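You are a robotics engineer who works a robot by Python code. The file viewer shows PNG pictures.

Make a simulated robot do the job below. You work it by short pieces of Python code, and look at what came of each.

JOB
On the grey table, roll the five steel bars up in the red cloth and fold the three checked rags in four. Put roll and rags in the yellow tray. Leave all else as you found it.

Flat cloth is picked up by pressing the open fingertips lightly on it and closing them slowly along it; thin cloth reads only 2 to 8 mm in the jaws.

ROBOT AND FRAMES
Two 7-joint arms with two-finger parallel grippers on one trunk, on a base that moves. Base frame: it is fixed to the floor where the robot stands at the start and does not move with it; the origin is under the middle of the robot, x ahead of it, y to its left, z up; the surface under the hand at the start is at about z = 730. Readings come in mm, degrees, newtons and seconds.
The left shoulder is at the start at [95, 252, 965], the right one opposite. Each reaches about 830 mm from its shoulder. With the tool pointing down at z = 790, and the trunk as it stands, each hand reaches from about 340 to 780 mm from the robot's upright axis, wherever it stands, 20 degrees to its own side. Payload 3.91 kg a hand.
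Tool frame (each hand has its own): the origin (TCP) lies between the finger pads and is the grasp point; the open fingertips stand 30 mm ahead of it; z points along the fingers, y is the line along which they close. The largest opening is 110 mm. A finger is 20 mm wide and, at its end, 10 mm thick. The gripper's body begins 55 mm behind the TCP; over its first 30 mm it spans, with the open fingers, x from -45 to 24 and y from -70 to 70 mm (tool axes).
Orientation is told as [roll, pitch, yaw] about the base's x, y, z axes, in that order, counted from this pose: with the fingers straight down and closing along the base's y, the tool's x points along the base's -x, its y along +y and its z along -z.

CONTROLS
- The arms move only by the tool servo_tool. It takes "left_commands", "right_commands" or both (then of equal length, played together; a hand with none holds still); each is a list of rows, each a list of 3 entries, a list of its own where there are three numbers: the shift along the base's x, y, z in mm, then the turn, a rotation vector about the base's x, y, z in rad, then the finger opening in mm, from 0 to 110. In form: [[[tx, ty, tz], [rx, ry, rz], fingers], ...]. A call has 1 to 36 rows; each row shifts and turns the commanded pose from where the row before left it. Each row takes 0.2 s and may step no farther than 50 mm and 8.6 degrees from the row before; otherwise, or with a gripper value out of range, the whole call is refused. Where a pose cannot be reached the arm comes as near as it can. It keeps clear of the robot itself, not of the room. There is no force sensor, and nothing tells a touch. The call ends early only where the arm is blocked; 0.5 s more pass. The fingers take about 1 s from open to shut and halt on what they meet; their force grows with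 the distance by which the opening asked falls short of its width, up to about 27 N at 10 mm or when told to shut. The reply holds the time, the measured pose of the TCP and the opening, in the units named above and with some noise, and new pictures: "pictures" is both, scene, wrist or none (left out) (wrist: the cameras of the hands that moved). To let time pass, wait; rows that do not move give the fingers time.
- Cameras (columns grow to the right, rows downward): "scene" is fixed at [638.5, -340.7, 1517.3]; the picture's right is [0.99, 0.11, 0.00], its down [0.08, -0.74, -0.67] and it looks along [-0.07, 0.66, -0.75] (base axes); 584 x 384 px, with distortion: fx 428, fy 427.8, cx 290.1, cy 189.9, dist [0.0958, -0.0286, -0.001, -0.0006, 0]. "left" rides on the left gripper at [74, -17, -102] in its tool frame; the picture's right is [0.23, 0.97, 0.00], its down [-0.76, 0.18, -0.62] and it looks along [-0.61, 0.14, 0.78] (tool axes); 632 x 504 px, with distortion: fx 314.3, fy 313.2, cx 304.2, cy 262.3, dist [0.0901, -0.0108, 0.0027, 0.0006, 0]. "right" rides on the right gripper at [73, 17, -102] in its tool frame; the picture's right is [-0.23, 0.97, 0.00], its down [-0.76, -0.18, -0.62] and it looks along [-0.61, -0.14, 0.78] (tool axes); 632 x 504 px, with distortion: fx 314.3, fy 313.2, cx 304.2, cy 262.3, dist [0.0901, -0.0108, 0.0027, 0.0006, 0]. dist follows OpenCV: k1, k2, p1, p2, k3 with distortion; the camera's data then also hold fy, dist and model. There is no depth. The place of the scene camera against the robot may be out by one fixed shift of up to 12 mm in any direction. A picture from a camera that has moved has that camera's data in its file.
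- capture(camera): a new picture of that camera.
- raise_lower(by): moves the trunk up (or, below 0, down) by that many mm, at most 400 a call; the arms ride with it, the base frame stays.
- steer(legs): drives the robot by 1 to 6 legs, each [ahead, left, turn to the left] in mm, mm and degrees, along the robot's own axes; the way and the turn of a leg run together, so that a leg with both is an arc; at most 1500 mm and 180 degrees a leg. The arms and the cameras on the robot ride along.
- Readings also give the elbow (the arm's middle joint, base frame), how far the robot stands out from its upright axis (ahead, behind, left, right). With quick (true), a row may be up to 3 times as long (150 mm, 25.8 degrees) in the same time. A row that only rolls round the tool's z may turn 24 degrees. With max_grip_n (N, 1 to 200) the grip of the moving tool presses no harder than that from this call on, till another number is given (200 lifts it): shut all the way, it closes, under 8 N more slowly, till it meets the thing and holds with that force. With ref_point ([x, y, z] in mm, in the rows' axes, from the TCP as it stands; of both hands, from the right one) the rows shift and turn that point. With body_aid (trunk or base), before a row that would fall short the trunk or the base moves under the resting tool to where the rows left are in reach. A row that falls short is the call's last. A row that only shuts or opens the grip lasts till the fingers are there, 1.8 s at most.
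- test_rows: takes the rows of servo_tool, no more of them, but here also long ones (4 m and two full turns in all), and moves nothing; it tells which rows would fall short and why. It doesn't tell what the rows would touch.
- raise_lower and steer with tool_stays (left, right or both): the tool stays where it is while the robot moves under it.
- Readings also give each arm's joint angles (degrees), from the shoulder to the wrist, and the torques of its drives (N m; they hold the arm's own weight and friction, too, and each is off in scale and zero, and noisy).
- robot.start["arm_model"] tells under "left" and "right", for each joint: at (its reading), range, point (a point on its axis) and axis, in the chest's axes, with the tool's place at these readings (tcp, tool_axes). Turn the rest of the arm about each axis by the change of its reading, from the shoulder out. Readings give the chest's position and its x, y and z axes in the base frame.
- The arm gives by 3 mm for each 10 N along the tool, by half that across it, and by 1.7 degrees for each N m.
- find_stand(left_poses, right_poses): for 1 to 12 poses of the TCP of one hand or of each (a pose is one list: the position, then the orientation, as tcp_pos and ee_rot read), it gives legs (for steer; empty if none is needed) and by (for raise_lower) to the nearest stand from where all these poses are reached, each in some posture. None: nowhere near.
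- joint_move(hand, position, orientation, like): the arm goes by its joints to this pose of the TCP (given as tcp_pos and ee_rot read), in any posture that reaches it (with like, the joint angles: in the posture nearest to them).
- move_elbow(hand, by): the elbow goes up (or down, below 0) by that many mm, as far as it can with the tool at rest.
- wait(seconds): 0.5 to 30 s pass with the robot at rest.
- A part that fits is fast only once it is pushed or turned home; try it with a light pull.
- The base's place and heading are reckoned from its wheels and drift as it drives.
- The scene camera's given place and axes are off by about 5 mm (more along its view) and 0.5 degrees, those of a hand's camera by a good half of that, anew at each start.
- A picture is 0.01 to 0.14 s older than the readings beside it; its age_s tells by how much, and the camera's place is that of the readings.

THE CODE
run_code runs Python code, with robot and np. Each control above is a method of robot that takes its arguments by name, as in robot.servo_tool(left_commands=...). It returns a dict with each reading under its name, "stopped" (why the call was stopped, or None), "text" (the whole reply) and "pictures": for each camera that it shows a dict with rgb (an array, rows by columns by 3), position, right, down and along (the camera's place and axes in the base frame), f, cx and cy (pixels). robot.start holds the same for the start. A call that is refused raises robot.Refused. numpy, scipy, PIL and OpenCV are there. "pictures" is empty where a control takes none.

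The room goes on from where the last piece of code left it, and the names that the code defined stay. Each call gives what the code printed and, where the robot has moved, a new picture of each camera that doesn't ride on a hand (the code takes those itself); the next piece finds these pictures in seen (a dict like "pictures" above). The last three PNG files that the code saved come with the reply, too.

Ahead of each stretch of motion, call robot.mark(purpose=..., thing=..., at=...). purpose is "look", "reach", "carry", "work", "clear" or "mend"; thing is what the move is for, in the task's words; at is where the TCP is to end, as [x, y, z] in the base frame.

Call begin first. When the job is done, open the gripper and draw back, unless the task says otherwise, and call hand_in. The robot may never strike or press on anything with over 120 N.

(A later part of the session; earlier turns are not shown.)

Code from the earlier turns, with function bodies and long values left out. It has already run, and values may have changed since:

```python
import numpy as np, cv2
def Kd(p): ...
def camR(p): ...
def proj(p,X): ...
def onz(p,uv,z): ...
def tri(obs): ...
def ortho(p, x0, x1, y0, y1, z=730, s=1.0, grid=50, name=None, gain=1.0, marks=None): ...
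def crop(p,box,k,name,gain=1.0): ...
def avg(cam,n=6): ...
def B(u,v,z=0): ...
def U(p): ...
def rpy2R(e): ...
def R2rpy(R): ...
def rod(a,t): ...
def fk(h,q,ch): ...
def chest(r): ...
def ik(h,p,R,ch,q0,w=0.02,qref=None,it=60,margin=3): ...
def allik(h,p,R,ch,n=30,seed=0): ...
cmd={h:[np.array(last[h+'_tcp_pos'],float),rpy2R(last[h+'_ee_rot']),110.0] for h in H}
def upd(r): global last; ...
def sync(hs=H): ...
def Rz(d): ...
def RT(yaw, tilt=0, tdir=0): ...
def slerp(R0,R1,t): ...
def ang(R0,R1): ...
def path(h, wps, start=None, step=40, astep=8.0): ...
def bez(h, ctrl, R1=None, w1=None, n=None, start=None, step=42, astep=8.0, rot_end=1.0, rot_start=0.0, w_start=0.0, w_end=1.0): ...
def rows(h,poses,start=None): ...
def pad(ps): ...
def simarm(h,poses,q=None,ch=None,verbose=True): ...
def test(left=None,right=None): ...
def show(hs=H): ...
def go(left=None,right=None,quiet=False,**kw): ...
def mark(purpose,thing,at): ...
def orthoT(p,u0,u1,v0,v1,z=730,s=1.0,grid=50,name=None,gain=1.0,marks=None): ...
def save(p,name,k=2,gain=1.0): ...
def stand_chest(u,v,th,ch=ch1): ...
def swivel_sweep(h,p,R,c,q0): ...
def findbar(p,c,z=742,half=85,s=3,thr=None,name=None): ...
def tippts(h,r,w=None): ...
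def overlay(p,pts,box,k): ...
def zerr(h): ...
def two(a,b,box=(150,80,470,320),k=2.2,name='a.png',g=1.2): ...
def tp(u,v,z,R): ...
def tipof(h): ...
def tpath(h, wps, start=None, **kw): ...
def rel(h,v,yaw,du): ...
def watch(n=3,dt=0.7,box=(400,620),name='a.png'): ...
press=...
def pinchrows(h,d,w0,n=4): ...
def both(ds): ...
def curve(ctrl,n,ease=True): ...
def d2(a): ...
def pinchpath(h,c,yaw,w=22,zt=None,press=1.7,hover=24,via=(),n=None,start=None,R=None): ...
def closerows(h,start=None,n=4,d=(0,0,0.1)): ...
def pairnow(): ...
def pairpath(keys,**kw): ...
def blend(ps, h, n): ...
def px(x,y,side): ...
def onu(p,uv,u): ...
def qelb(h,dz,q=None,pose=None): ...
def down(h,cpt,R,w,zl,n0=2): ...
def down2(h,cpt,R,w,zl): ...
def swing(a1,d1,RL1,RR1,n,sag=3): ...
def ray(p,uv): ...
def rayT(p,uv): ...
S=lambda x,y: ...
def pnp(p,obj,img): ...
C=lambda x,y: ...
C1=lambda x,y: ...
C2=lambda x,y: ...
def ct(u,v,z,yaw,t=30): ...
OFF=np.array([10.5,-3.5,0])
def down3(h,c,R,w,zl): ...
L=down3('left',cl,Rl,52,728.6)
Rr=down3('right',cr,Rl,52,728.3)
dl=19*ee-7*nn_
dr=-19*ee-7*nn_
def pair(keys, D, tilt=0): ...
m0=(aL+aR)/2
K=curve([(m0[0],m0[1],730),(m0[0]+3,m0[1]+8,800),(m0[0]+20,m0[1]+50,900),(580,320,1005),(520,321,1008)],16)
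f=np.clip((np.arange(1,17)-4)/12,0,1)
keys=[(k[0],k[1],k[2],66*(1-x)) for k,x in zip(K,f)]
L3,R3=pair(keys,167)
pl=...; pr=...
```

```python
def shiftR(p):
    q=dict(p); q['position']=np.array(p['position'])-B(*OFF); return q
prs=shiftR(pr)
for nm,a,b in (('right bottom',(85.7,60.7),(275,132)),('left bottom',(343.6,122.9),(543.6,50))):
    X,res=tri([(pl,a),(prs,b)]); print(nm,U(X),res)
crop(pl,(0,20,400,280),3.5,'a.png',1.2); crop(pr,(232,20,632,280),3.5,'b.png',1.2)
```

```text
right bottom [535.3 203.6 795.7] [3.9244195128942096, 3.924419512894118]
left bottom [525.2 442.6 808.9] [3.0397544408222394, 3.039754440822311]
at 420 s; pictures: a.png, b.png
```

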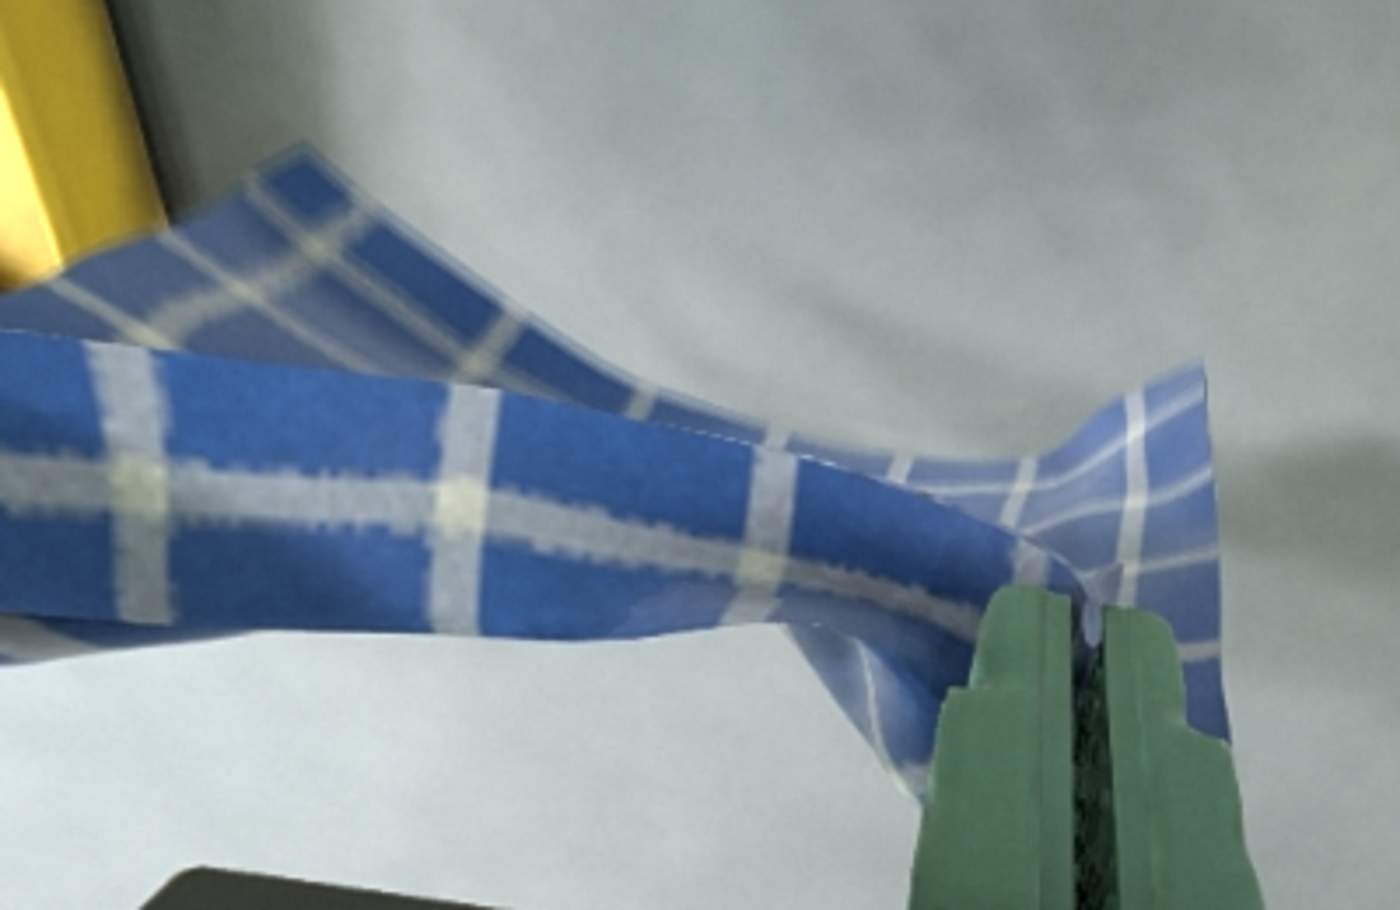

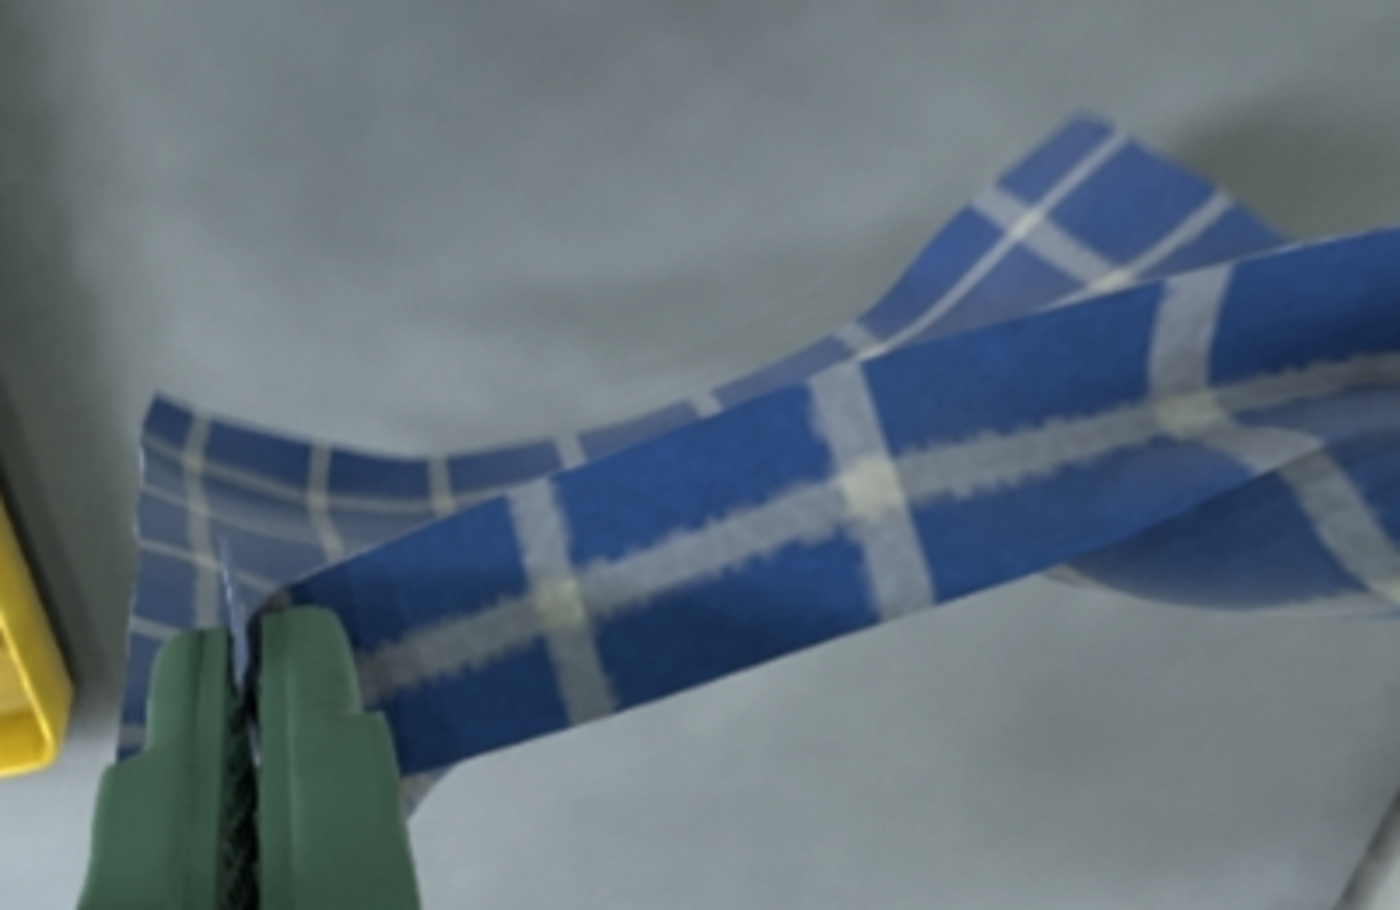

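```python
K2=curve([(520,321,1008),(503,321,965),(515,321,925),(600,321,880),(672,321,836)],13); L4,R4=pair([(*k,0) for k in K2],167)
print(K2.round(0).tolist())
mark('work','blue rag, first fold',L4[-1][0])
ok=test(L4,R4); q,E,_=simarm('left',L4,verbose=False)
if ok and E[:,1].max()<603:
    go(L4,R4)
    pl=avg('left',3); pr=avg('right',3)
    two(pl,pr,box=(0,0,632,400),k=1.4,name='c.png',g=1.1)
    orthoT(pl,490,760,170,490,z=730,s=3,name='a.png',gain=1.2); orthoT(pr,500,770,160,480,z=730,s=3,name='b.png',gain=1.2)
```

```text
[[517.0, 321.0, 1000.0], [513.0, 321.0, 987.0], [508.0, 321.0, 968.0], [509.0, 321.0, 945.0], [524.0, 321.0, 925.0], [546.0, 321.0, 909.0], [570.0, 321.0, 896.0], [594.0, 321.0, 882.0], [616.0, 321.0, 869.0], [636.0, 321.0, 858.0], [653.0, 321.0, 848.0], [665.0, 321.0, 840.0], [672.0, 321.0, 836.0]]
 sim left q end [111.3  27.  -86.4  73.   83.4 -88.1  26.5] elbow end [ 384.   514.7 1069.9] max v 599 min z 1070 err 0.0
 sim right q end [ 125.     2.5 -110.1   68.1  103.3  -74.1   82.1] elbow end [ 612.8  -56.4 1133.7] max v -56 min z 1134 err 0.0
 test 13 rows: every row is in reach
t 423.3
left uvz [671.5 401.4 866.3] err [-0.5 -3.1  0.3] 0.2deg w 2.7 q [111.4  26.9 -87.   73.4  83.6 -87.5  26.9] elb [ 384.1  514.1 1071.9] tq [18.75, 0.09, 8.12, 0.7]
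right uvz [682.4 233.7 867.2] err [-0.1 -0.3  1.2] 0.2deg w 2.7 q [ 124.6    2.5 -109.9   68.   103.   -74.2   81.9] elb [ 612.8  -56.  1134.2] tq [28.35, 0.09, 8.14, -1.62]
at 423 s; pictures: scene, c.png, a.png, b.png
```

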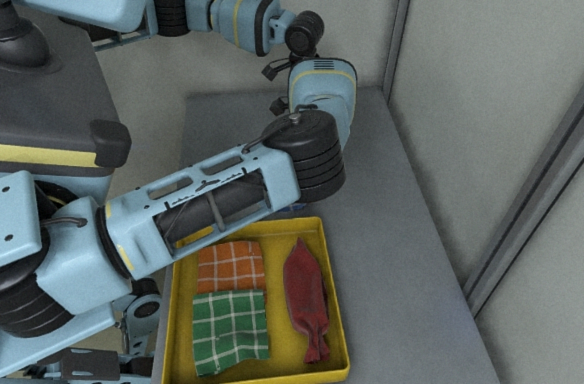

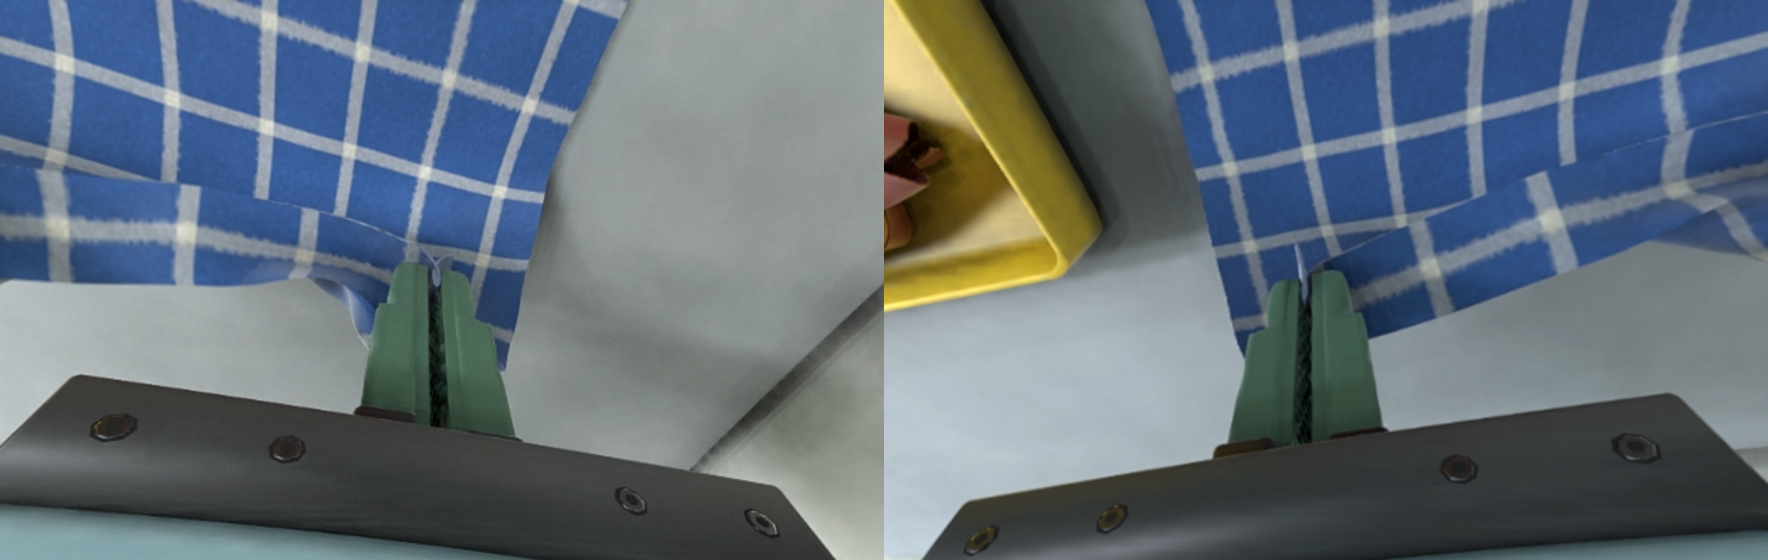

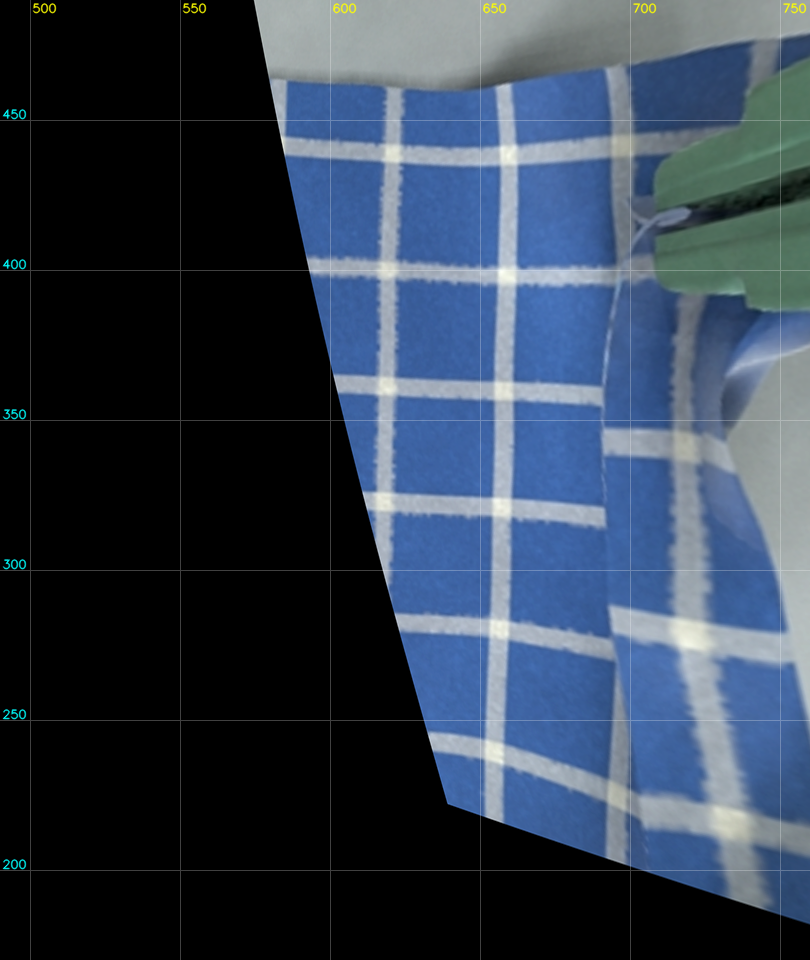

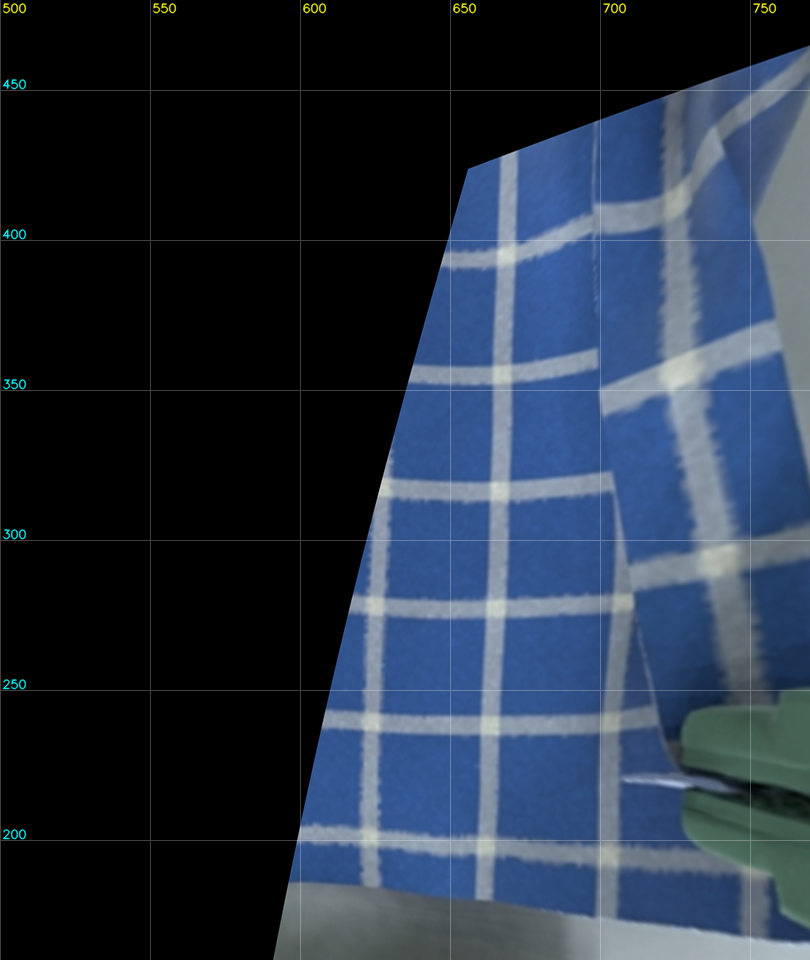

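```python
L5,R5=pair([(665,323,835,-1),(648,323,832,-1),(627,324,826,-1.5),(608,324,818,-2),(598,324,812,-2)],167)
if test(L5,R5):
    go(L5,R5)
    pl=avg('left',3); pr=avg('right',3)
    two(pl,pr,box=(0,0,632,400),k=1.4,name='c.png',g=1.1)
    orthoT(pl,490,700,250,490,z=730,s=4,name='a.png',gain=1.2,grid=20); orthoT(pr,500,710,160,400,z=730,s=4,name='b.png',gain=1.2,grid=20)
```

```text
sim left q end [108.3  38.3 -88.4  92.5  81.5 -85.5  33. ] elbow end [ 333.4  558.7 1060.9] max v 559 min z 1061 err 0.1
 sim right q end [ 125.     1.9 -112.1   82.2   99.5  -69.4   98.9] elbow end [ 610.8  -53.6 1135.7] max v -54 min z 1135 err 0.1
 test 5 rows: every row is in reach
t 424.8
left uvz [600.1 404.5 842.7] err [-0.8 -2.9  0.7] 0.2deg w 2.7 q [107.8  38.1 -87.3  93.   81.  -86.4  33.4] elb [ 333.8  558.8 1057.9] tq [15.9, 0.7, 8.97, 0.61]
right uvz [605.3 236.7 843.3] err [-0.3 -0.3  1.3] 0.5deg w 2.7 q [ 125.3    2.  -111.9   82.5   99.8  -69.5   98.4] elb [ 611.2  -53.8 1135.9] tq [25.0, 1.17, 8.23, -2.02]
at 425 s; pictures: scene, c.png, a.png, b.png
```

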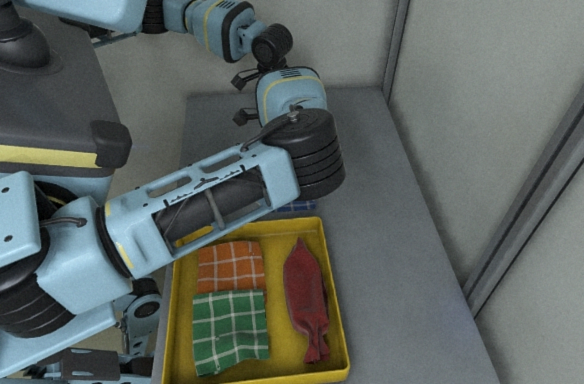

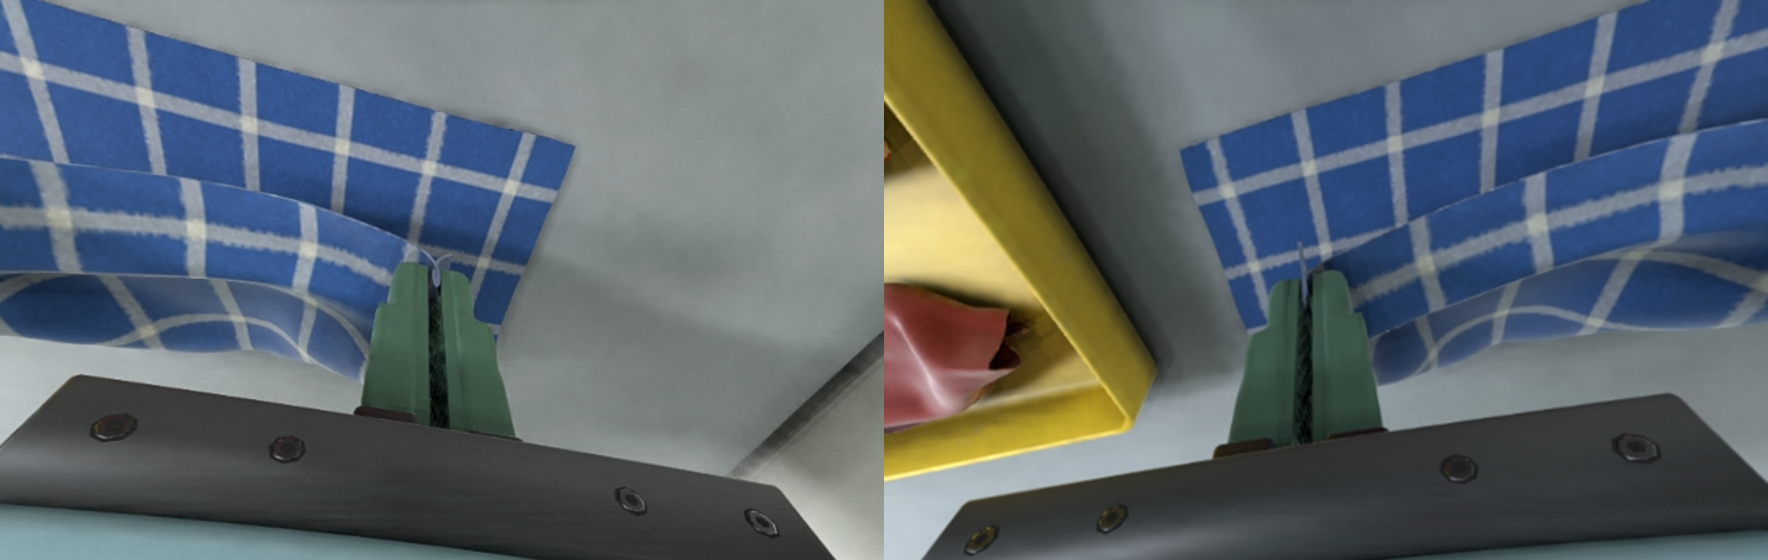

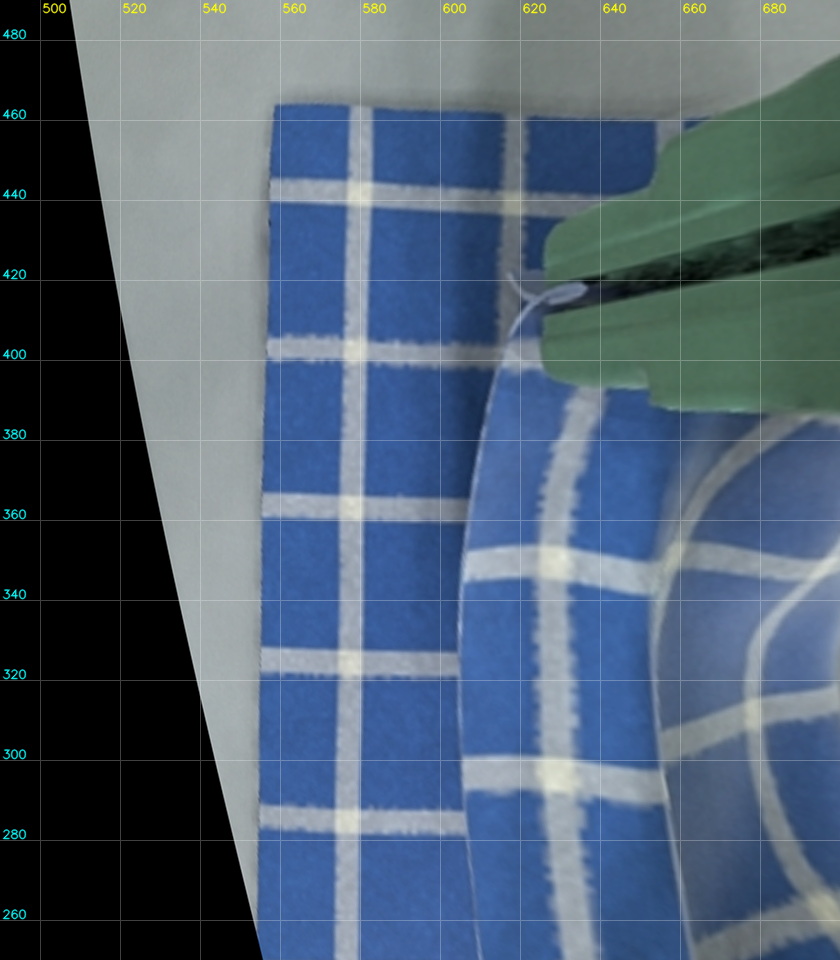

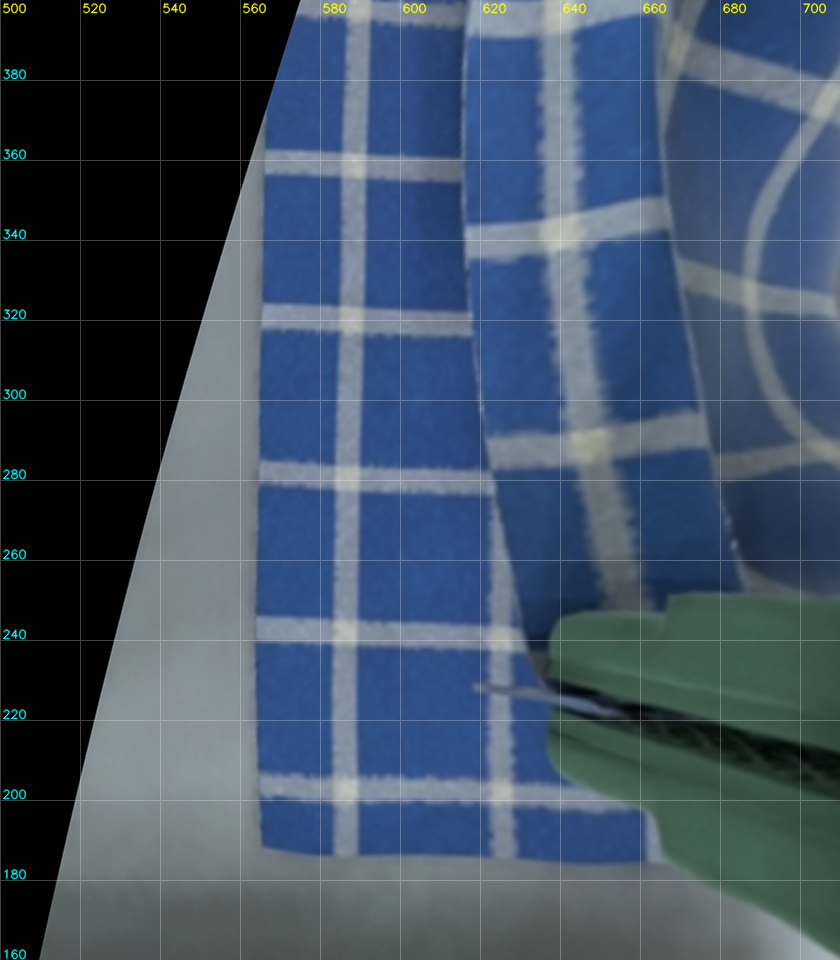

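```python
ks_=[(592,324.5,805,-1.7),(582,325.5,792,-1.4),(573,326.5,776,-1),(567,327.5,760,-1),(565.5,328,747,-1),(566,328,741,-1)]
L6=[];R6=[]
for i,k in enumerate(ks_):
    a,b=pair([k],167+4*(i+1)/len(ks_)); L6+=a; R6+=b
if test(L6,R6):
    go(L6,R6)
    pl=avg('left',3); pr=avg('right',3)
    two(pl,pr,box=(60,40,580,320),k=1.7,name='c.png',g=1.1)
    orthoT(pl,520,680,330,490,z=731,s=5,name='a.png',gain=1.2,grid=20); orthoT(pr,530,690,160,320,z=731,s=5,name='b.png',gain=1.2,grid=20)
```

```text
sim left q end [100.9  41.8 -90.6  96.2  75.1 -79.1  35.4] elbow end [ 308.7  568.3 1026.9] max v 570 min z 1027 err 0.2
 sim right q end [ 119.    -1.3 -116.8   82.4   93.8  -63.5  103.3] elbow end [ 604.4  -36.7 1096.6] max v -37 min z 1097 err 0.2
 test 6 rows: every row is in reach
t 426.5
left uvz [566.3 410.7 772. ] err [-1.2 -2.8  1. ] 0.1deg w 2.7 q [101.2  41.6 -91.1  96.5  75.3 -79.   35.8] elb [ 310.1  567.5 1029.2] tq [15.05, 0.66, 8.46, 1.42]
right uvz [575.4 240.2 773.9] err [0.4 1.2 2.9] 0.4deg w 2.7 q [ 118.6   -1.2 -116.    82.3   93.1  -64.3  103.1] elb [ 604.3  -37.  1095.9] tq [22.07, -0.9, 7.14, -0.37]
at 427 s; pictures: scene, c.png, a.png, b.png
```

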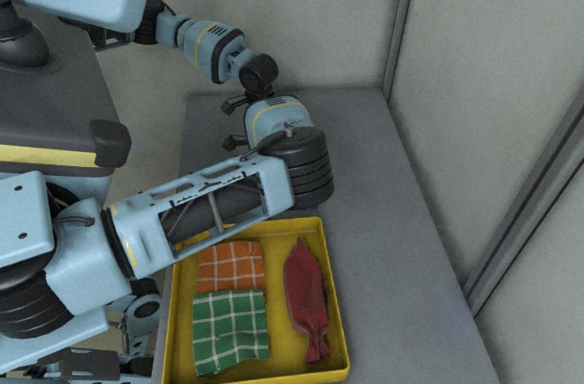

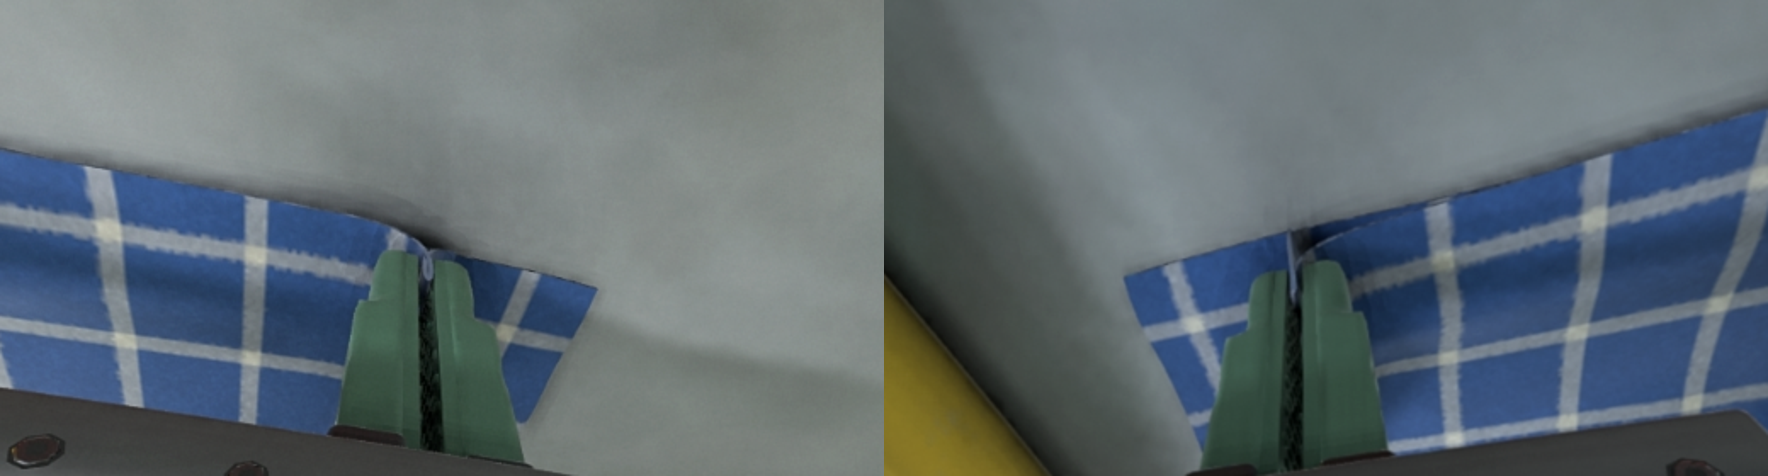

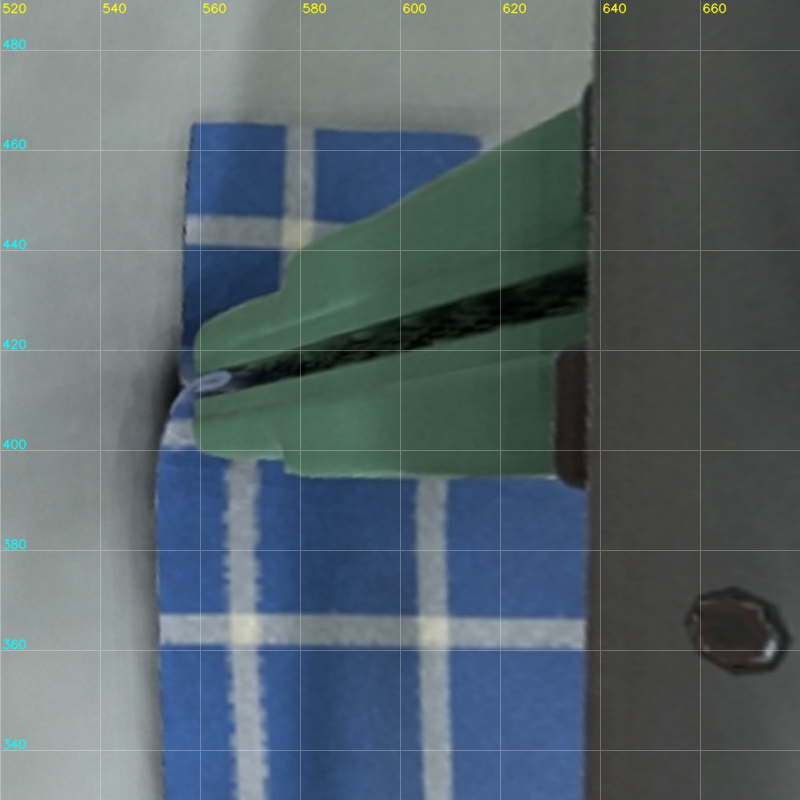

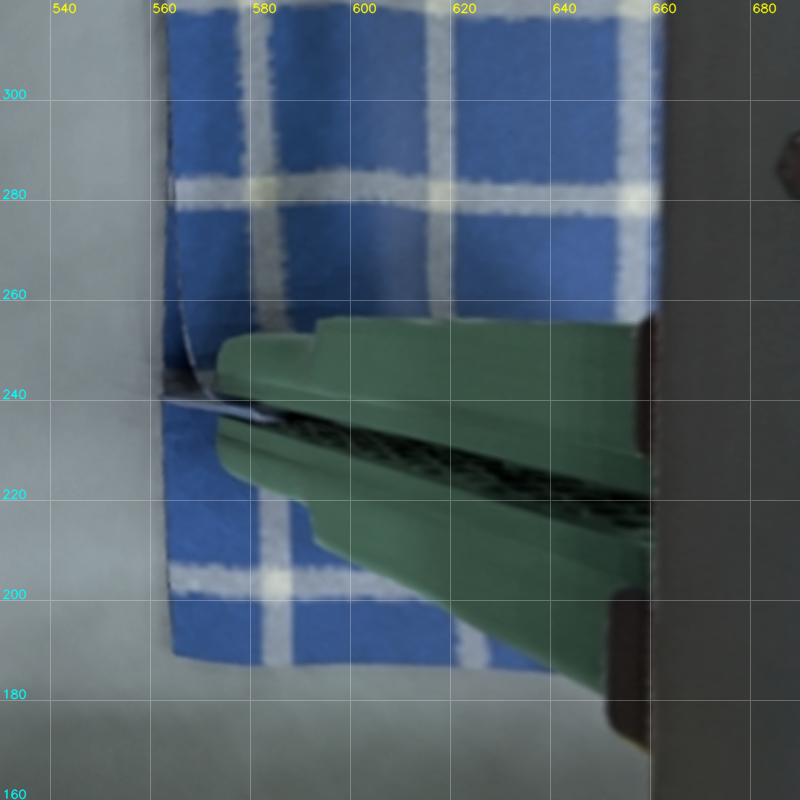

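```python
R=RT(-1)
L7=[(tp(u,v,z,R),R,0) for u,v,z in [(570,413.5,738),(573,413.5,735),(574.5,413,732),(574.5,412.5,729.6),(574.5,412.5,729.6)]]
R7=[(tp(u,v,z,R),R,0) for u,v,z in [(576,242,738),(577,245,735),(578,248,732),(578.5,249.5,729.3),(578.5,249.5,729.3)]]
if test(L7,R7):
    go(L7,R7); print(zerr('left'),zerr('right'))
    pl=avg('left',3); pr=avg('right',3)
    two(pl,pr,box=(140,80,480,280),k=2.6,name='c.png',g=1.25)
```

```text
sim left q end [100.3  40.2 -91.4  93.4  74.8 -77.6  34.5] elbow end [ 314.9  562.4 1023.1] max v 566 min z 1023 err 0.1
 sim right q end [ 116.4   -3.1 -116.4   77.9   93.2  -63.8  101.3] elbow end [ 598.7  -27.8 1083.3] max v -28 min z 1083 err 0.1
 test 5 rows: every row is in reach
t 427.7
left uvz [573.  409.5 760.9] err [-1.5 -3.   1.3] 0.1deg w 2.7 q [100.2  40.2 -91.2  93.9  74.6 -78.   35. ] elb [ 315.2  562.3 1023. ] tq [14.36, 0.3, 7.53, 1.59]
right uvz [578.7 249.  761.1] err [ 0.2 -0.5  1.8] 0.3deg w 2.7 q [ 116.5   -3.  -116.1   78.1   92.9  -64.2  101.3] elb [ 598.9  -27.8 1084. ] tq [24.8, -0.29, 7.77, -0.43]
1.2999999999999545 1.8000000000000682
at 428 s; pictures: scene, c.png
```

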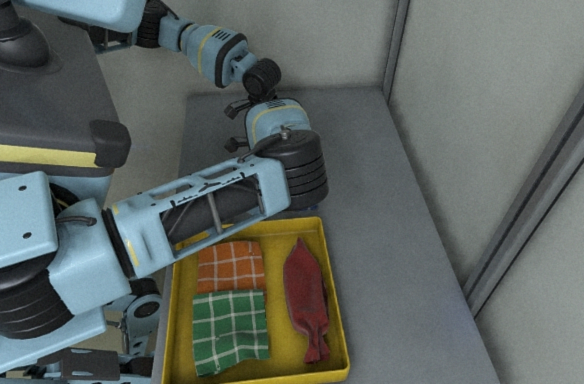

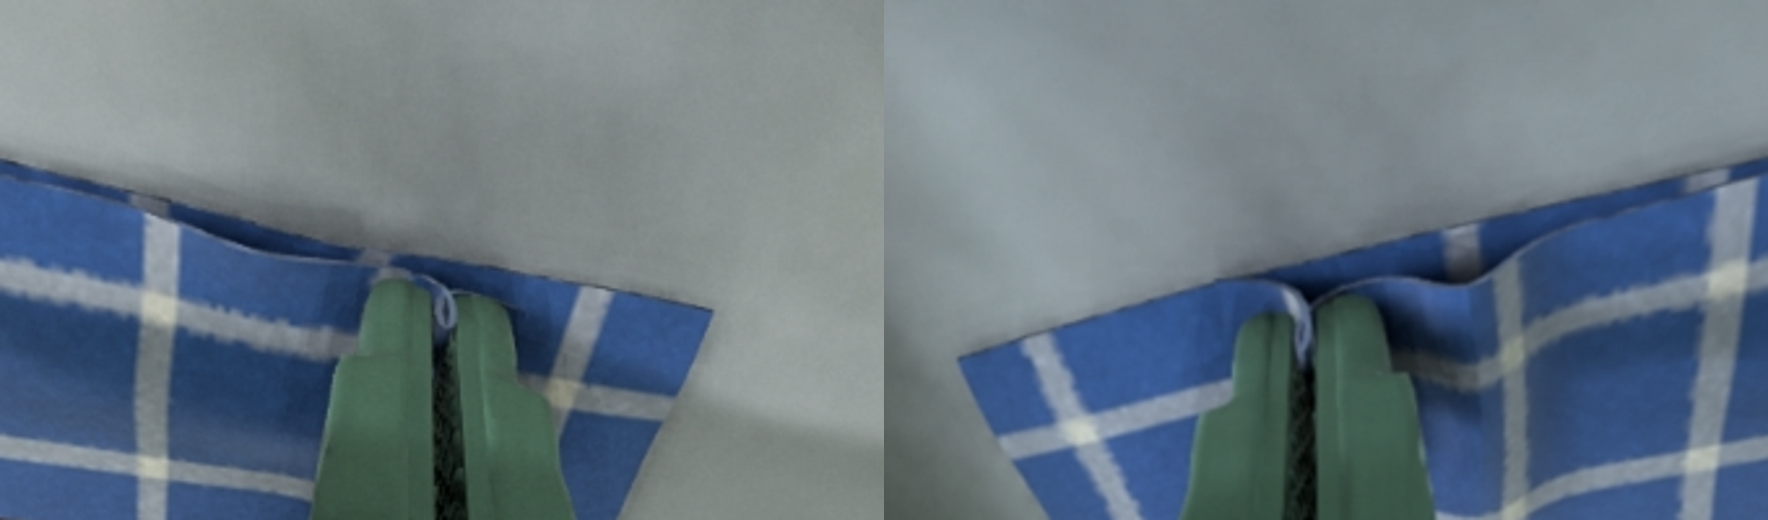

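```python
L8=[];R8=[]
for f in (0.2,0.4,0.6,0.8,1.0,1.0):
    L8.append((tp(574.5-2*f,412.5+23*f,729.3,R),R,3+39*f)); R8.append((tp(578.5-2*f,249.5-30*f,729.3,R),R,3+39*f))
mark('work','blue rag, spread the corners',L8[-1][0])
go(L8,R8)
pl=avg('left',3); pr=avg('right',3)
two(pl,pr,box=(140,80,480,280),k=2.6,name='c.png',g=1.25)
```

```text
t 429.1
left uvz [571.2 432.  761. ] err [-1.3 -3.5  1.7] 0.3deg w 41.7 q [100.   42.4 -90.6  92.8  75.3 -77.4  31.4] elb [ 304.5  569.7 1024.1] tq [14.3, 2.23, 7.57, 0.9]
right uvz [576.5 219.5 761.4] err [0.  0.  2.1] 0.5deg w 41.7 q [ 118.7    1.4 -118.2   86.    91.5  -61.7  104.5] elb [ 610.6  -51.7 1095. ] tq [23.31, -0.56, 7.45, -0.27]
at 429 s; pictures: scene, c.png
```

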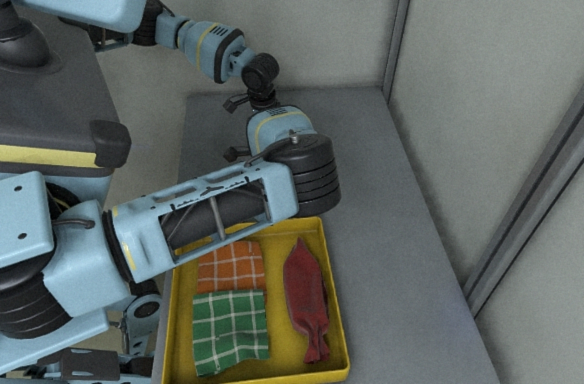

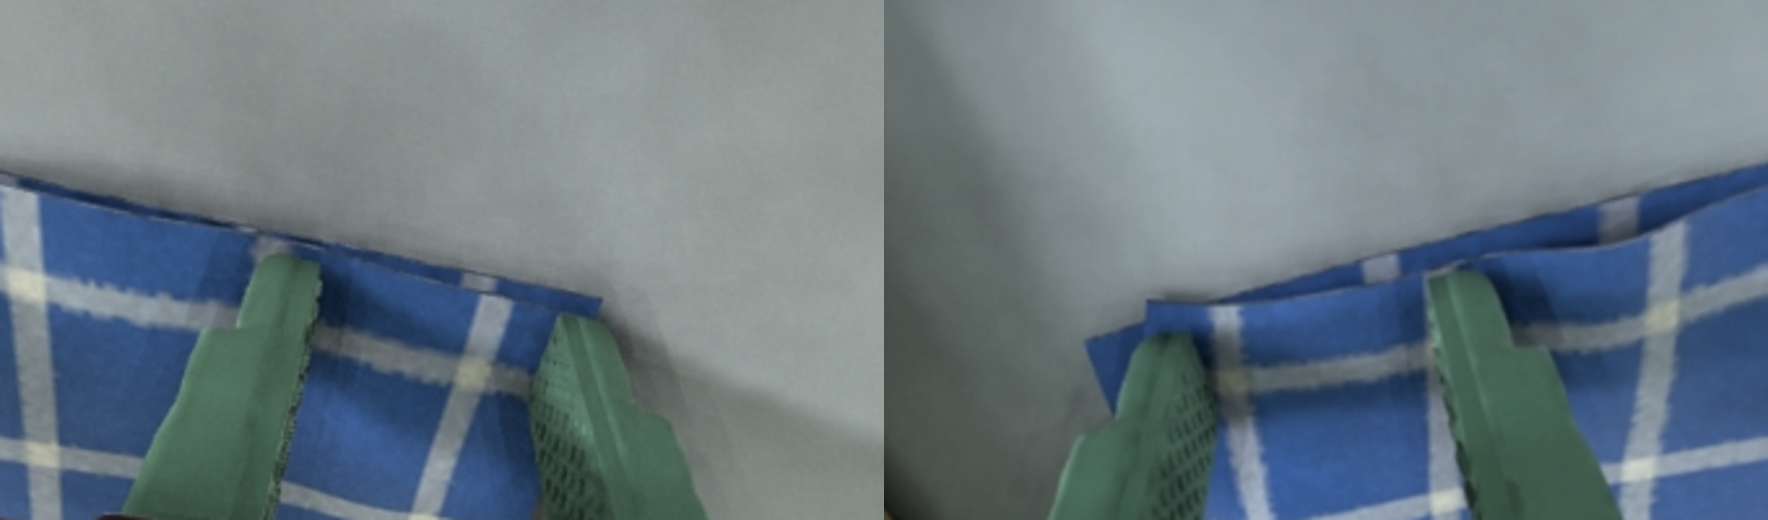

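```python
L=path('left',[(cmd['left'][0]+[0,0,14],None,42,1)]); L+=bez('left',[tp(575,428,785,R),tp(600,360,797,R),tp(612,330,788,R)],R,100,n=9,start=L[-1],w_start=0.2)
Rr=path('right',[(cmd['right'][0]+[0,0,14],None,42,1)]); Rr+=bez('right',[B(580,200,870),B(690,20,935),B(745,-150,930)],RT(90),50,n=12,start=Rr[-1],rot_start=0.1)
L=[L[0]]+L[1:]
mark('reach','blue rag, middle of the doubled strip',L[-1][0])
if test(L,Rr):
    go(L,Rr)
    pl=avg('left',3); ps=avg('scene',5)
    crop(pl,(0,0,632,360),2,'c.png',1.1)
    orthoT(pl,510,730,160,490,z=732,s=3,name='a.png',gain=1.2); orthoT(ps,510,730,150,480,z=732,s=3,name='b.png',gain=1.4)
```

```text
sim left q end [105.4  28.7 -88.7  91.5  78.  -85.2  42.8] elbow end [ 371.   520.1 1040.2] max v 572 min z 1030 err 0.0
 sim right q end [ 138.5   63.  -113.6  103.5   97.2  -82.1  -32.3] elbow end [ 556.9 -391.6 1158.4] max v -54 min z 1103 err 0.0
 test 13 rows: every row is in reach
t 432.5
left uvz [610.9 326.9 818.5] err [-1.1 -3.1  0.5] 0.2deg w 99.6 q [106.3  28.6 -89.6  92.2  78.5 -84.8  43.5] elb [ 373.3  520.4 1043. ] tq [16.75, -1.06, 8.66, 1.1]
right uvz [ 744.9 -150.2  931.7] err [-0.1 -0.2  1.7] 0.3deg w 49.8 q [ 139.2   63.3 -113.9  103.7   97.5  -82.1  -32.5] elb [ 556.4 -392.5 1158.9] tq [20.38, -3.17, 9.02, -0.63]
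at 433 s; pictures: scene, c.png, a.png, b.png
```

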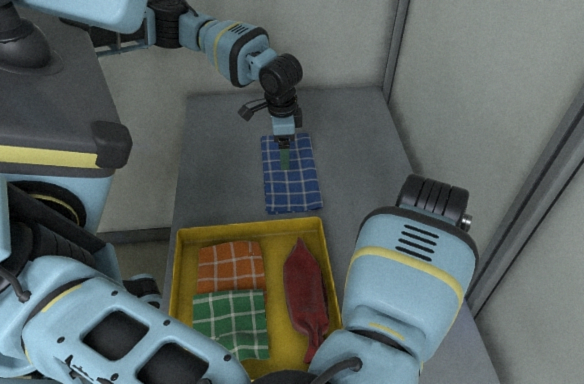

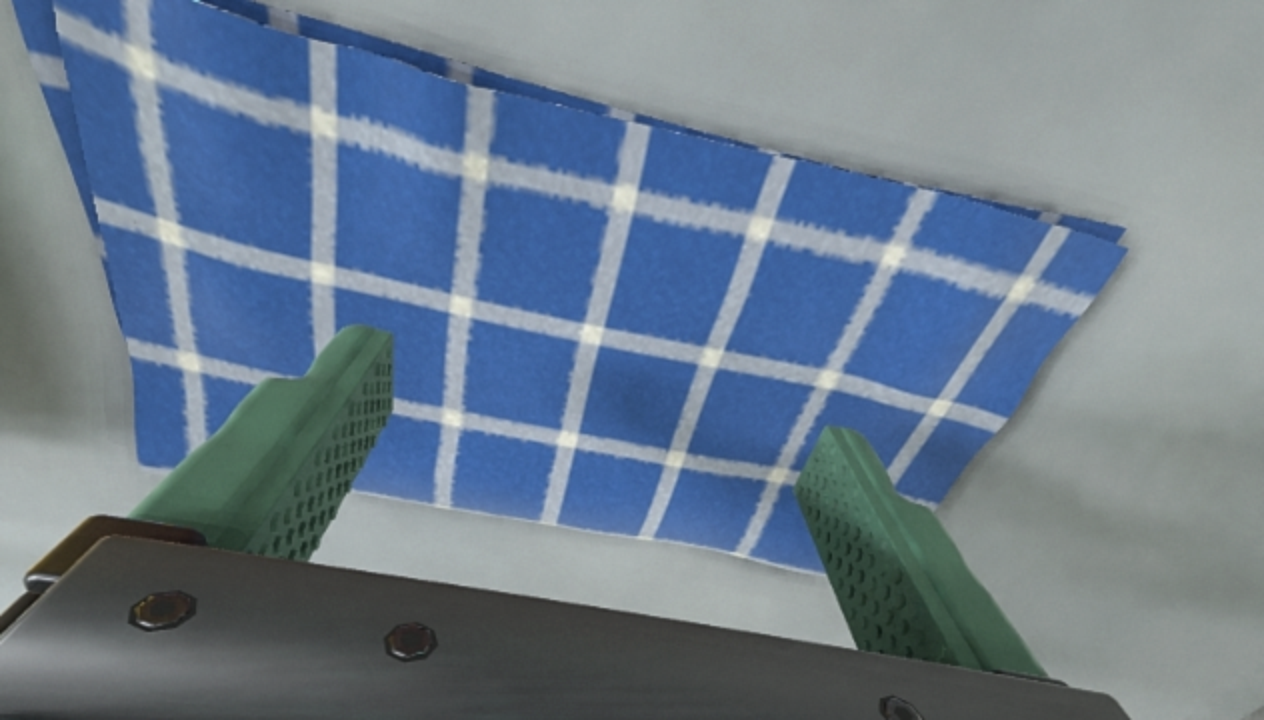

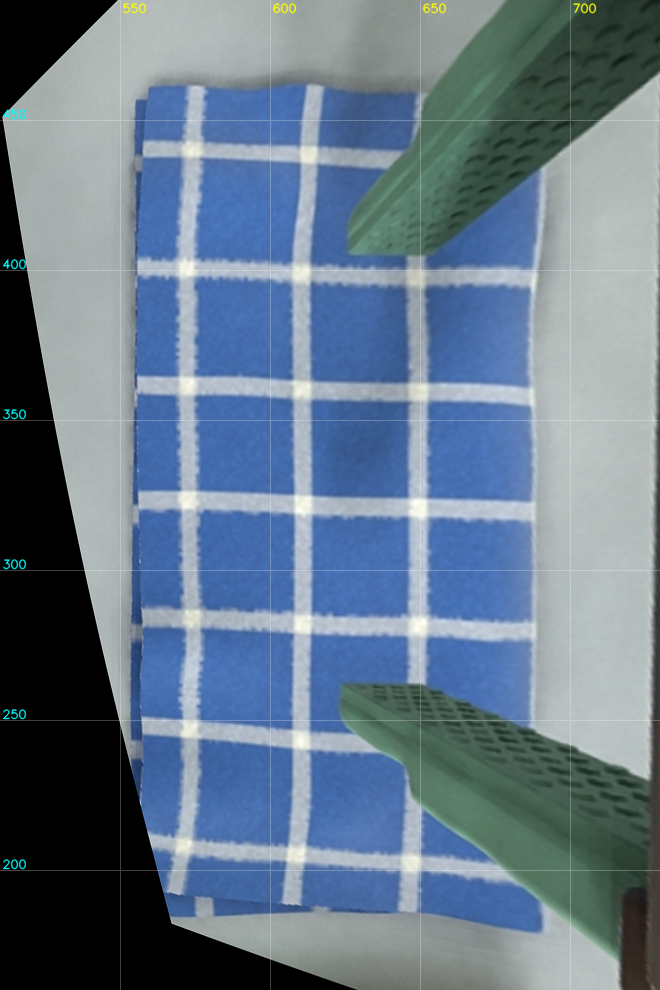

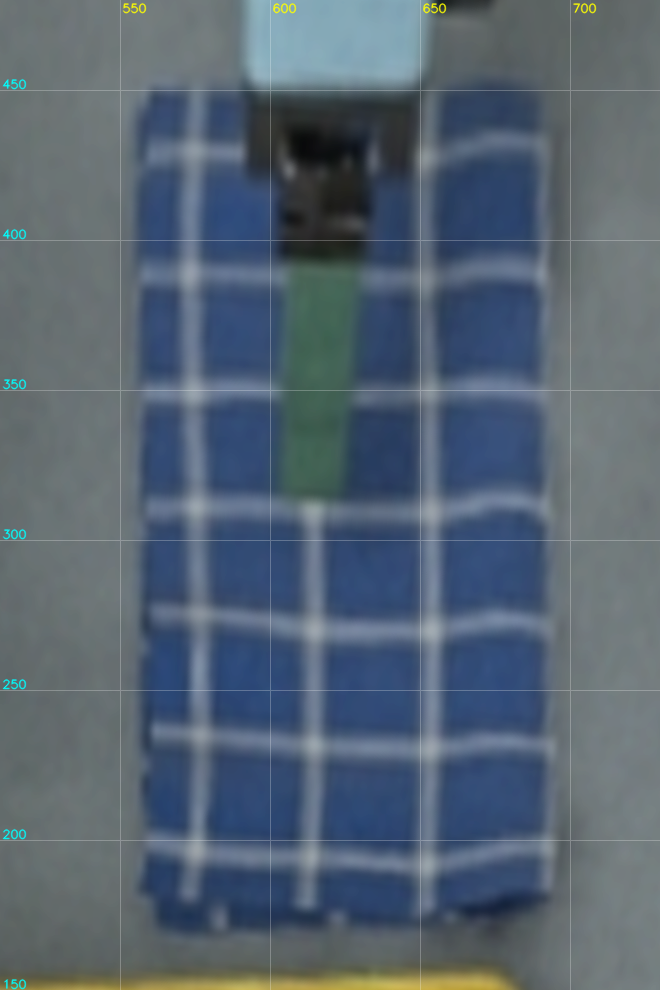

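```python
R=RT(-1); cpt=(623.5,329)
P=path('left',[(tp(*cpt,756,R),R,100,1),(tp(*cpt,738,R),R,100,1),(tp(*cpt,729.2,R),R,100,1),(None,None,100,1)])
mark('reach','blue rag, middle of the doubled strip',P[-1][0])
go(P); press(['left']); print(zerr('left'))
mark('work','blue rag, second fold',cmd['left'][0])
go(closerows('left',n=11,d=B(-11.5,0.2,-0.3)))
pl=avg('left',3); crop(pl,(60,20,580,330),2.2,'a.png',1.1)
ps=avg('scene',4); crop(ps,(230,100,360,240),6,'b.png',1.3)
```

```text
t 433.6
left uvz [622.7 325.9 760.3] err [-0.8 -3.1  1.1] 0.2deg w 99.6 q [101.   25.4 -91.1  84.7  74.4 -79.7  40.2] elb [ 378.   503.2 1011.9] tq [15.95, -0.04, 7.85, 1.54]
1.099999999999909
t 436.1
left uvz [611.2 326.  760.2] err [-0.8 -3.2  1.3] 0.3deg w 2.4 q [101.2  27.  -92.4  87.8  74.2 -79.   42.1] elb [ 371.1  510.3 1016. ] tq [16.2, -0.07, 8.1, 1.67]
at 436 s; pictures: scene, a.png, b.png
```

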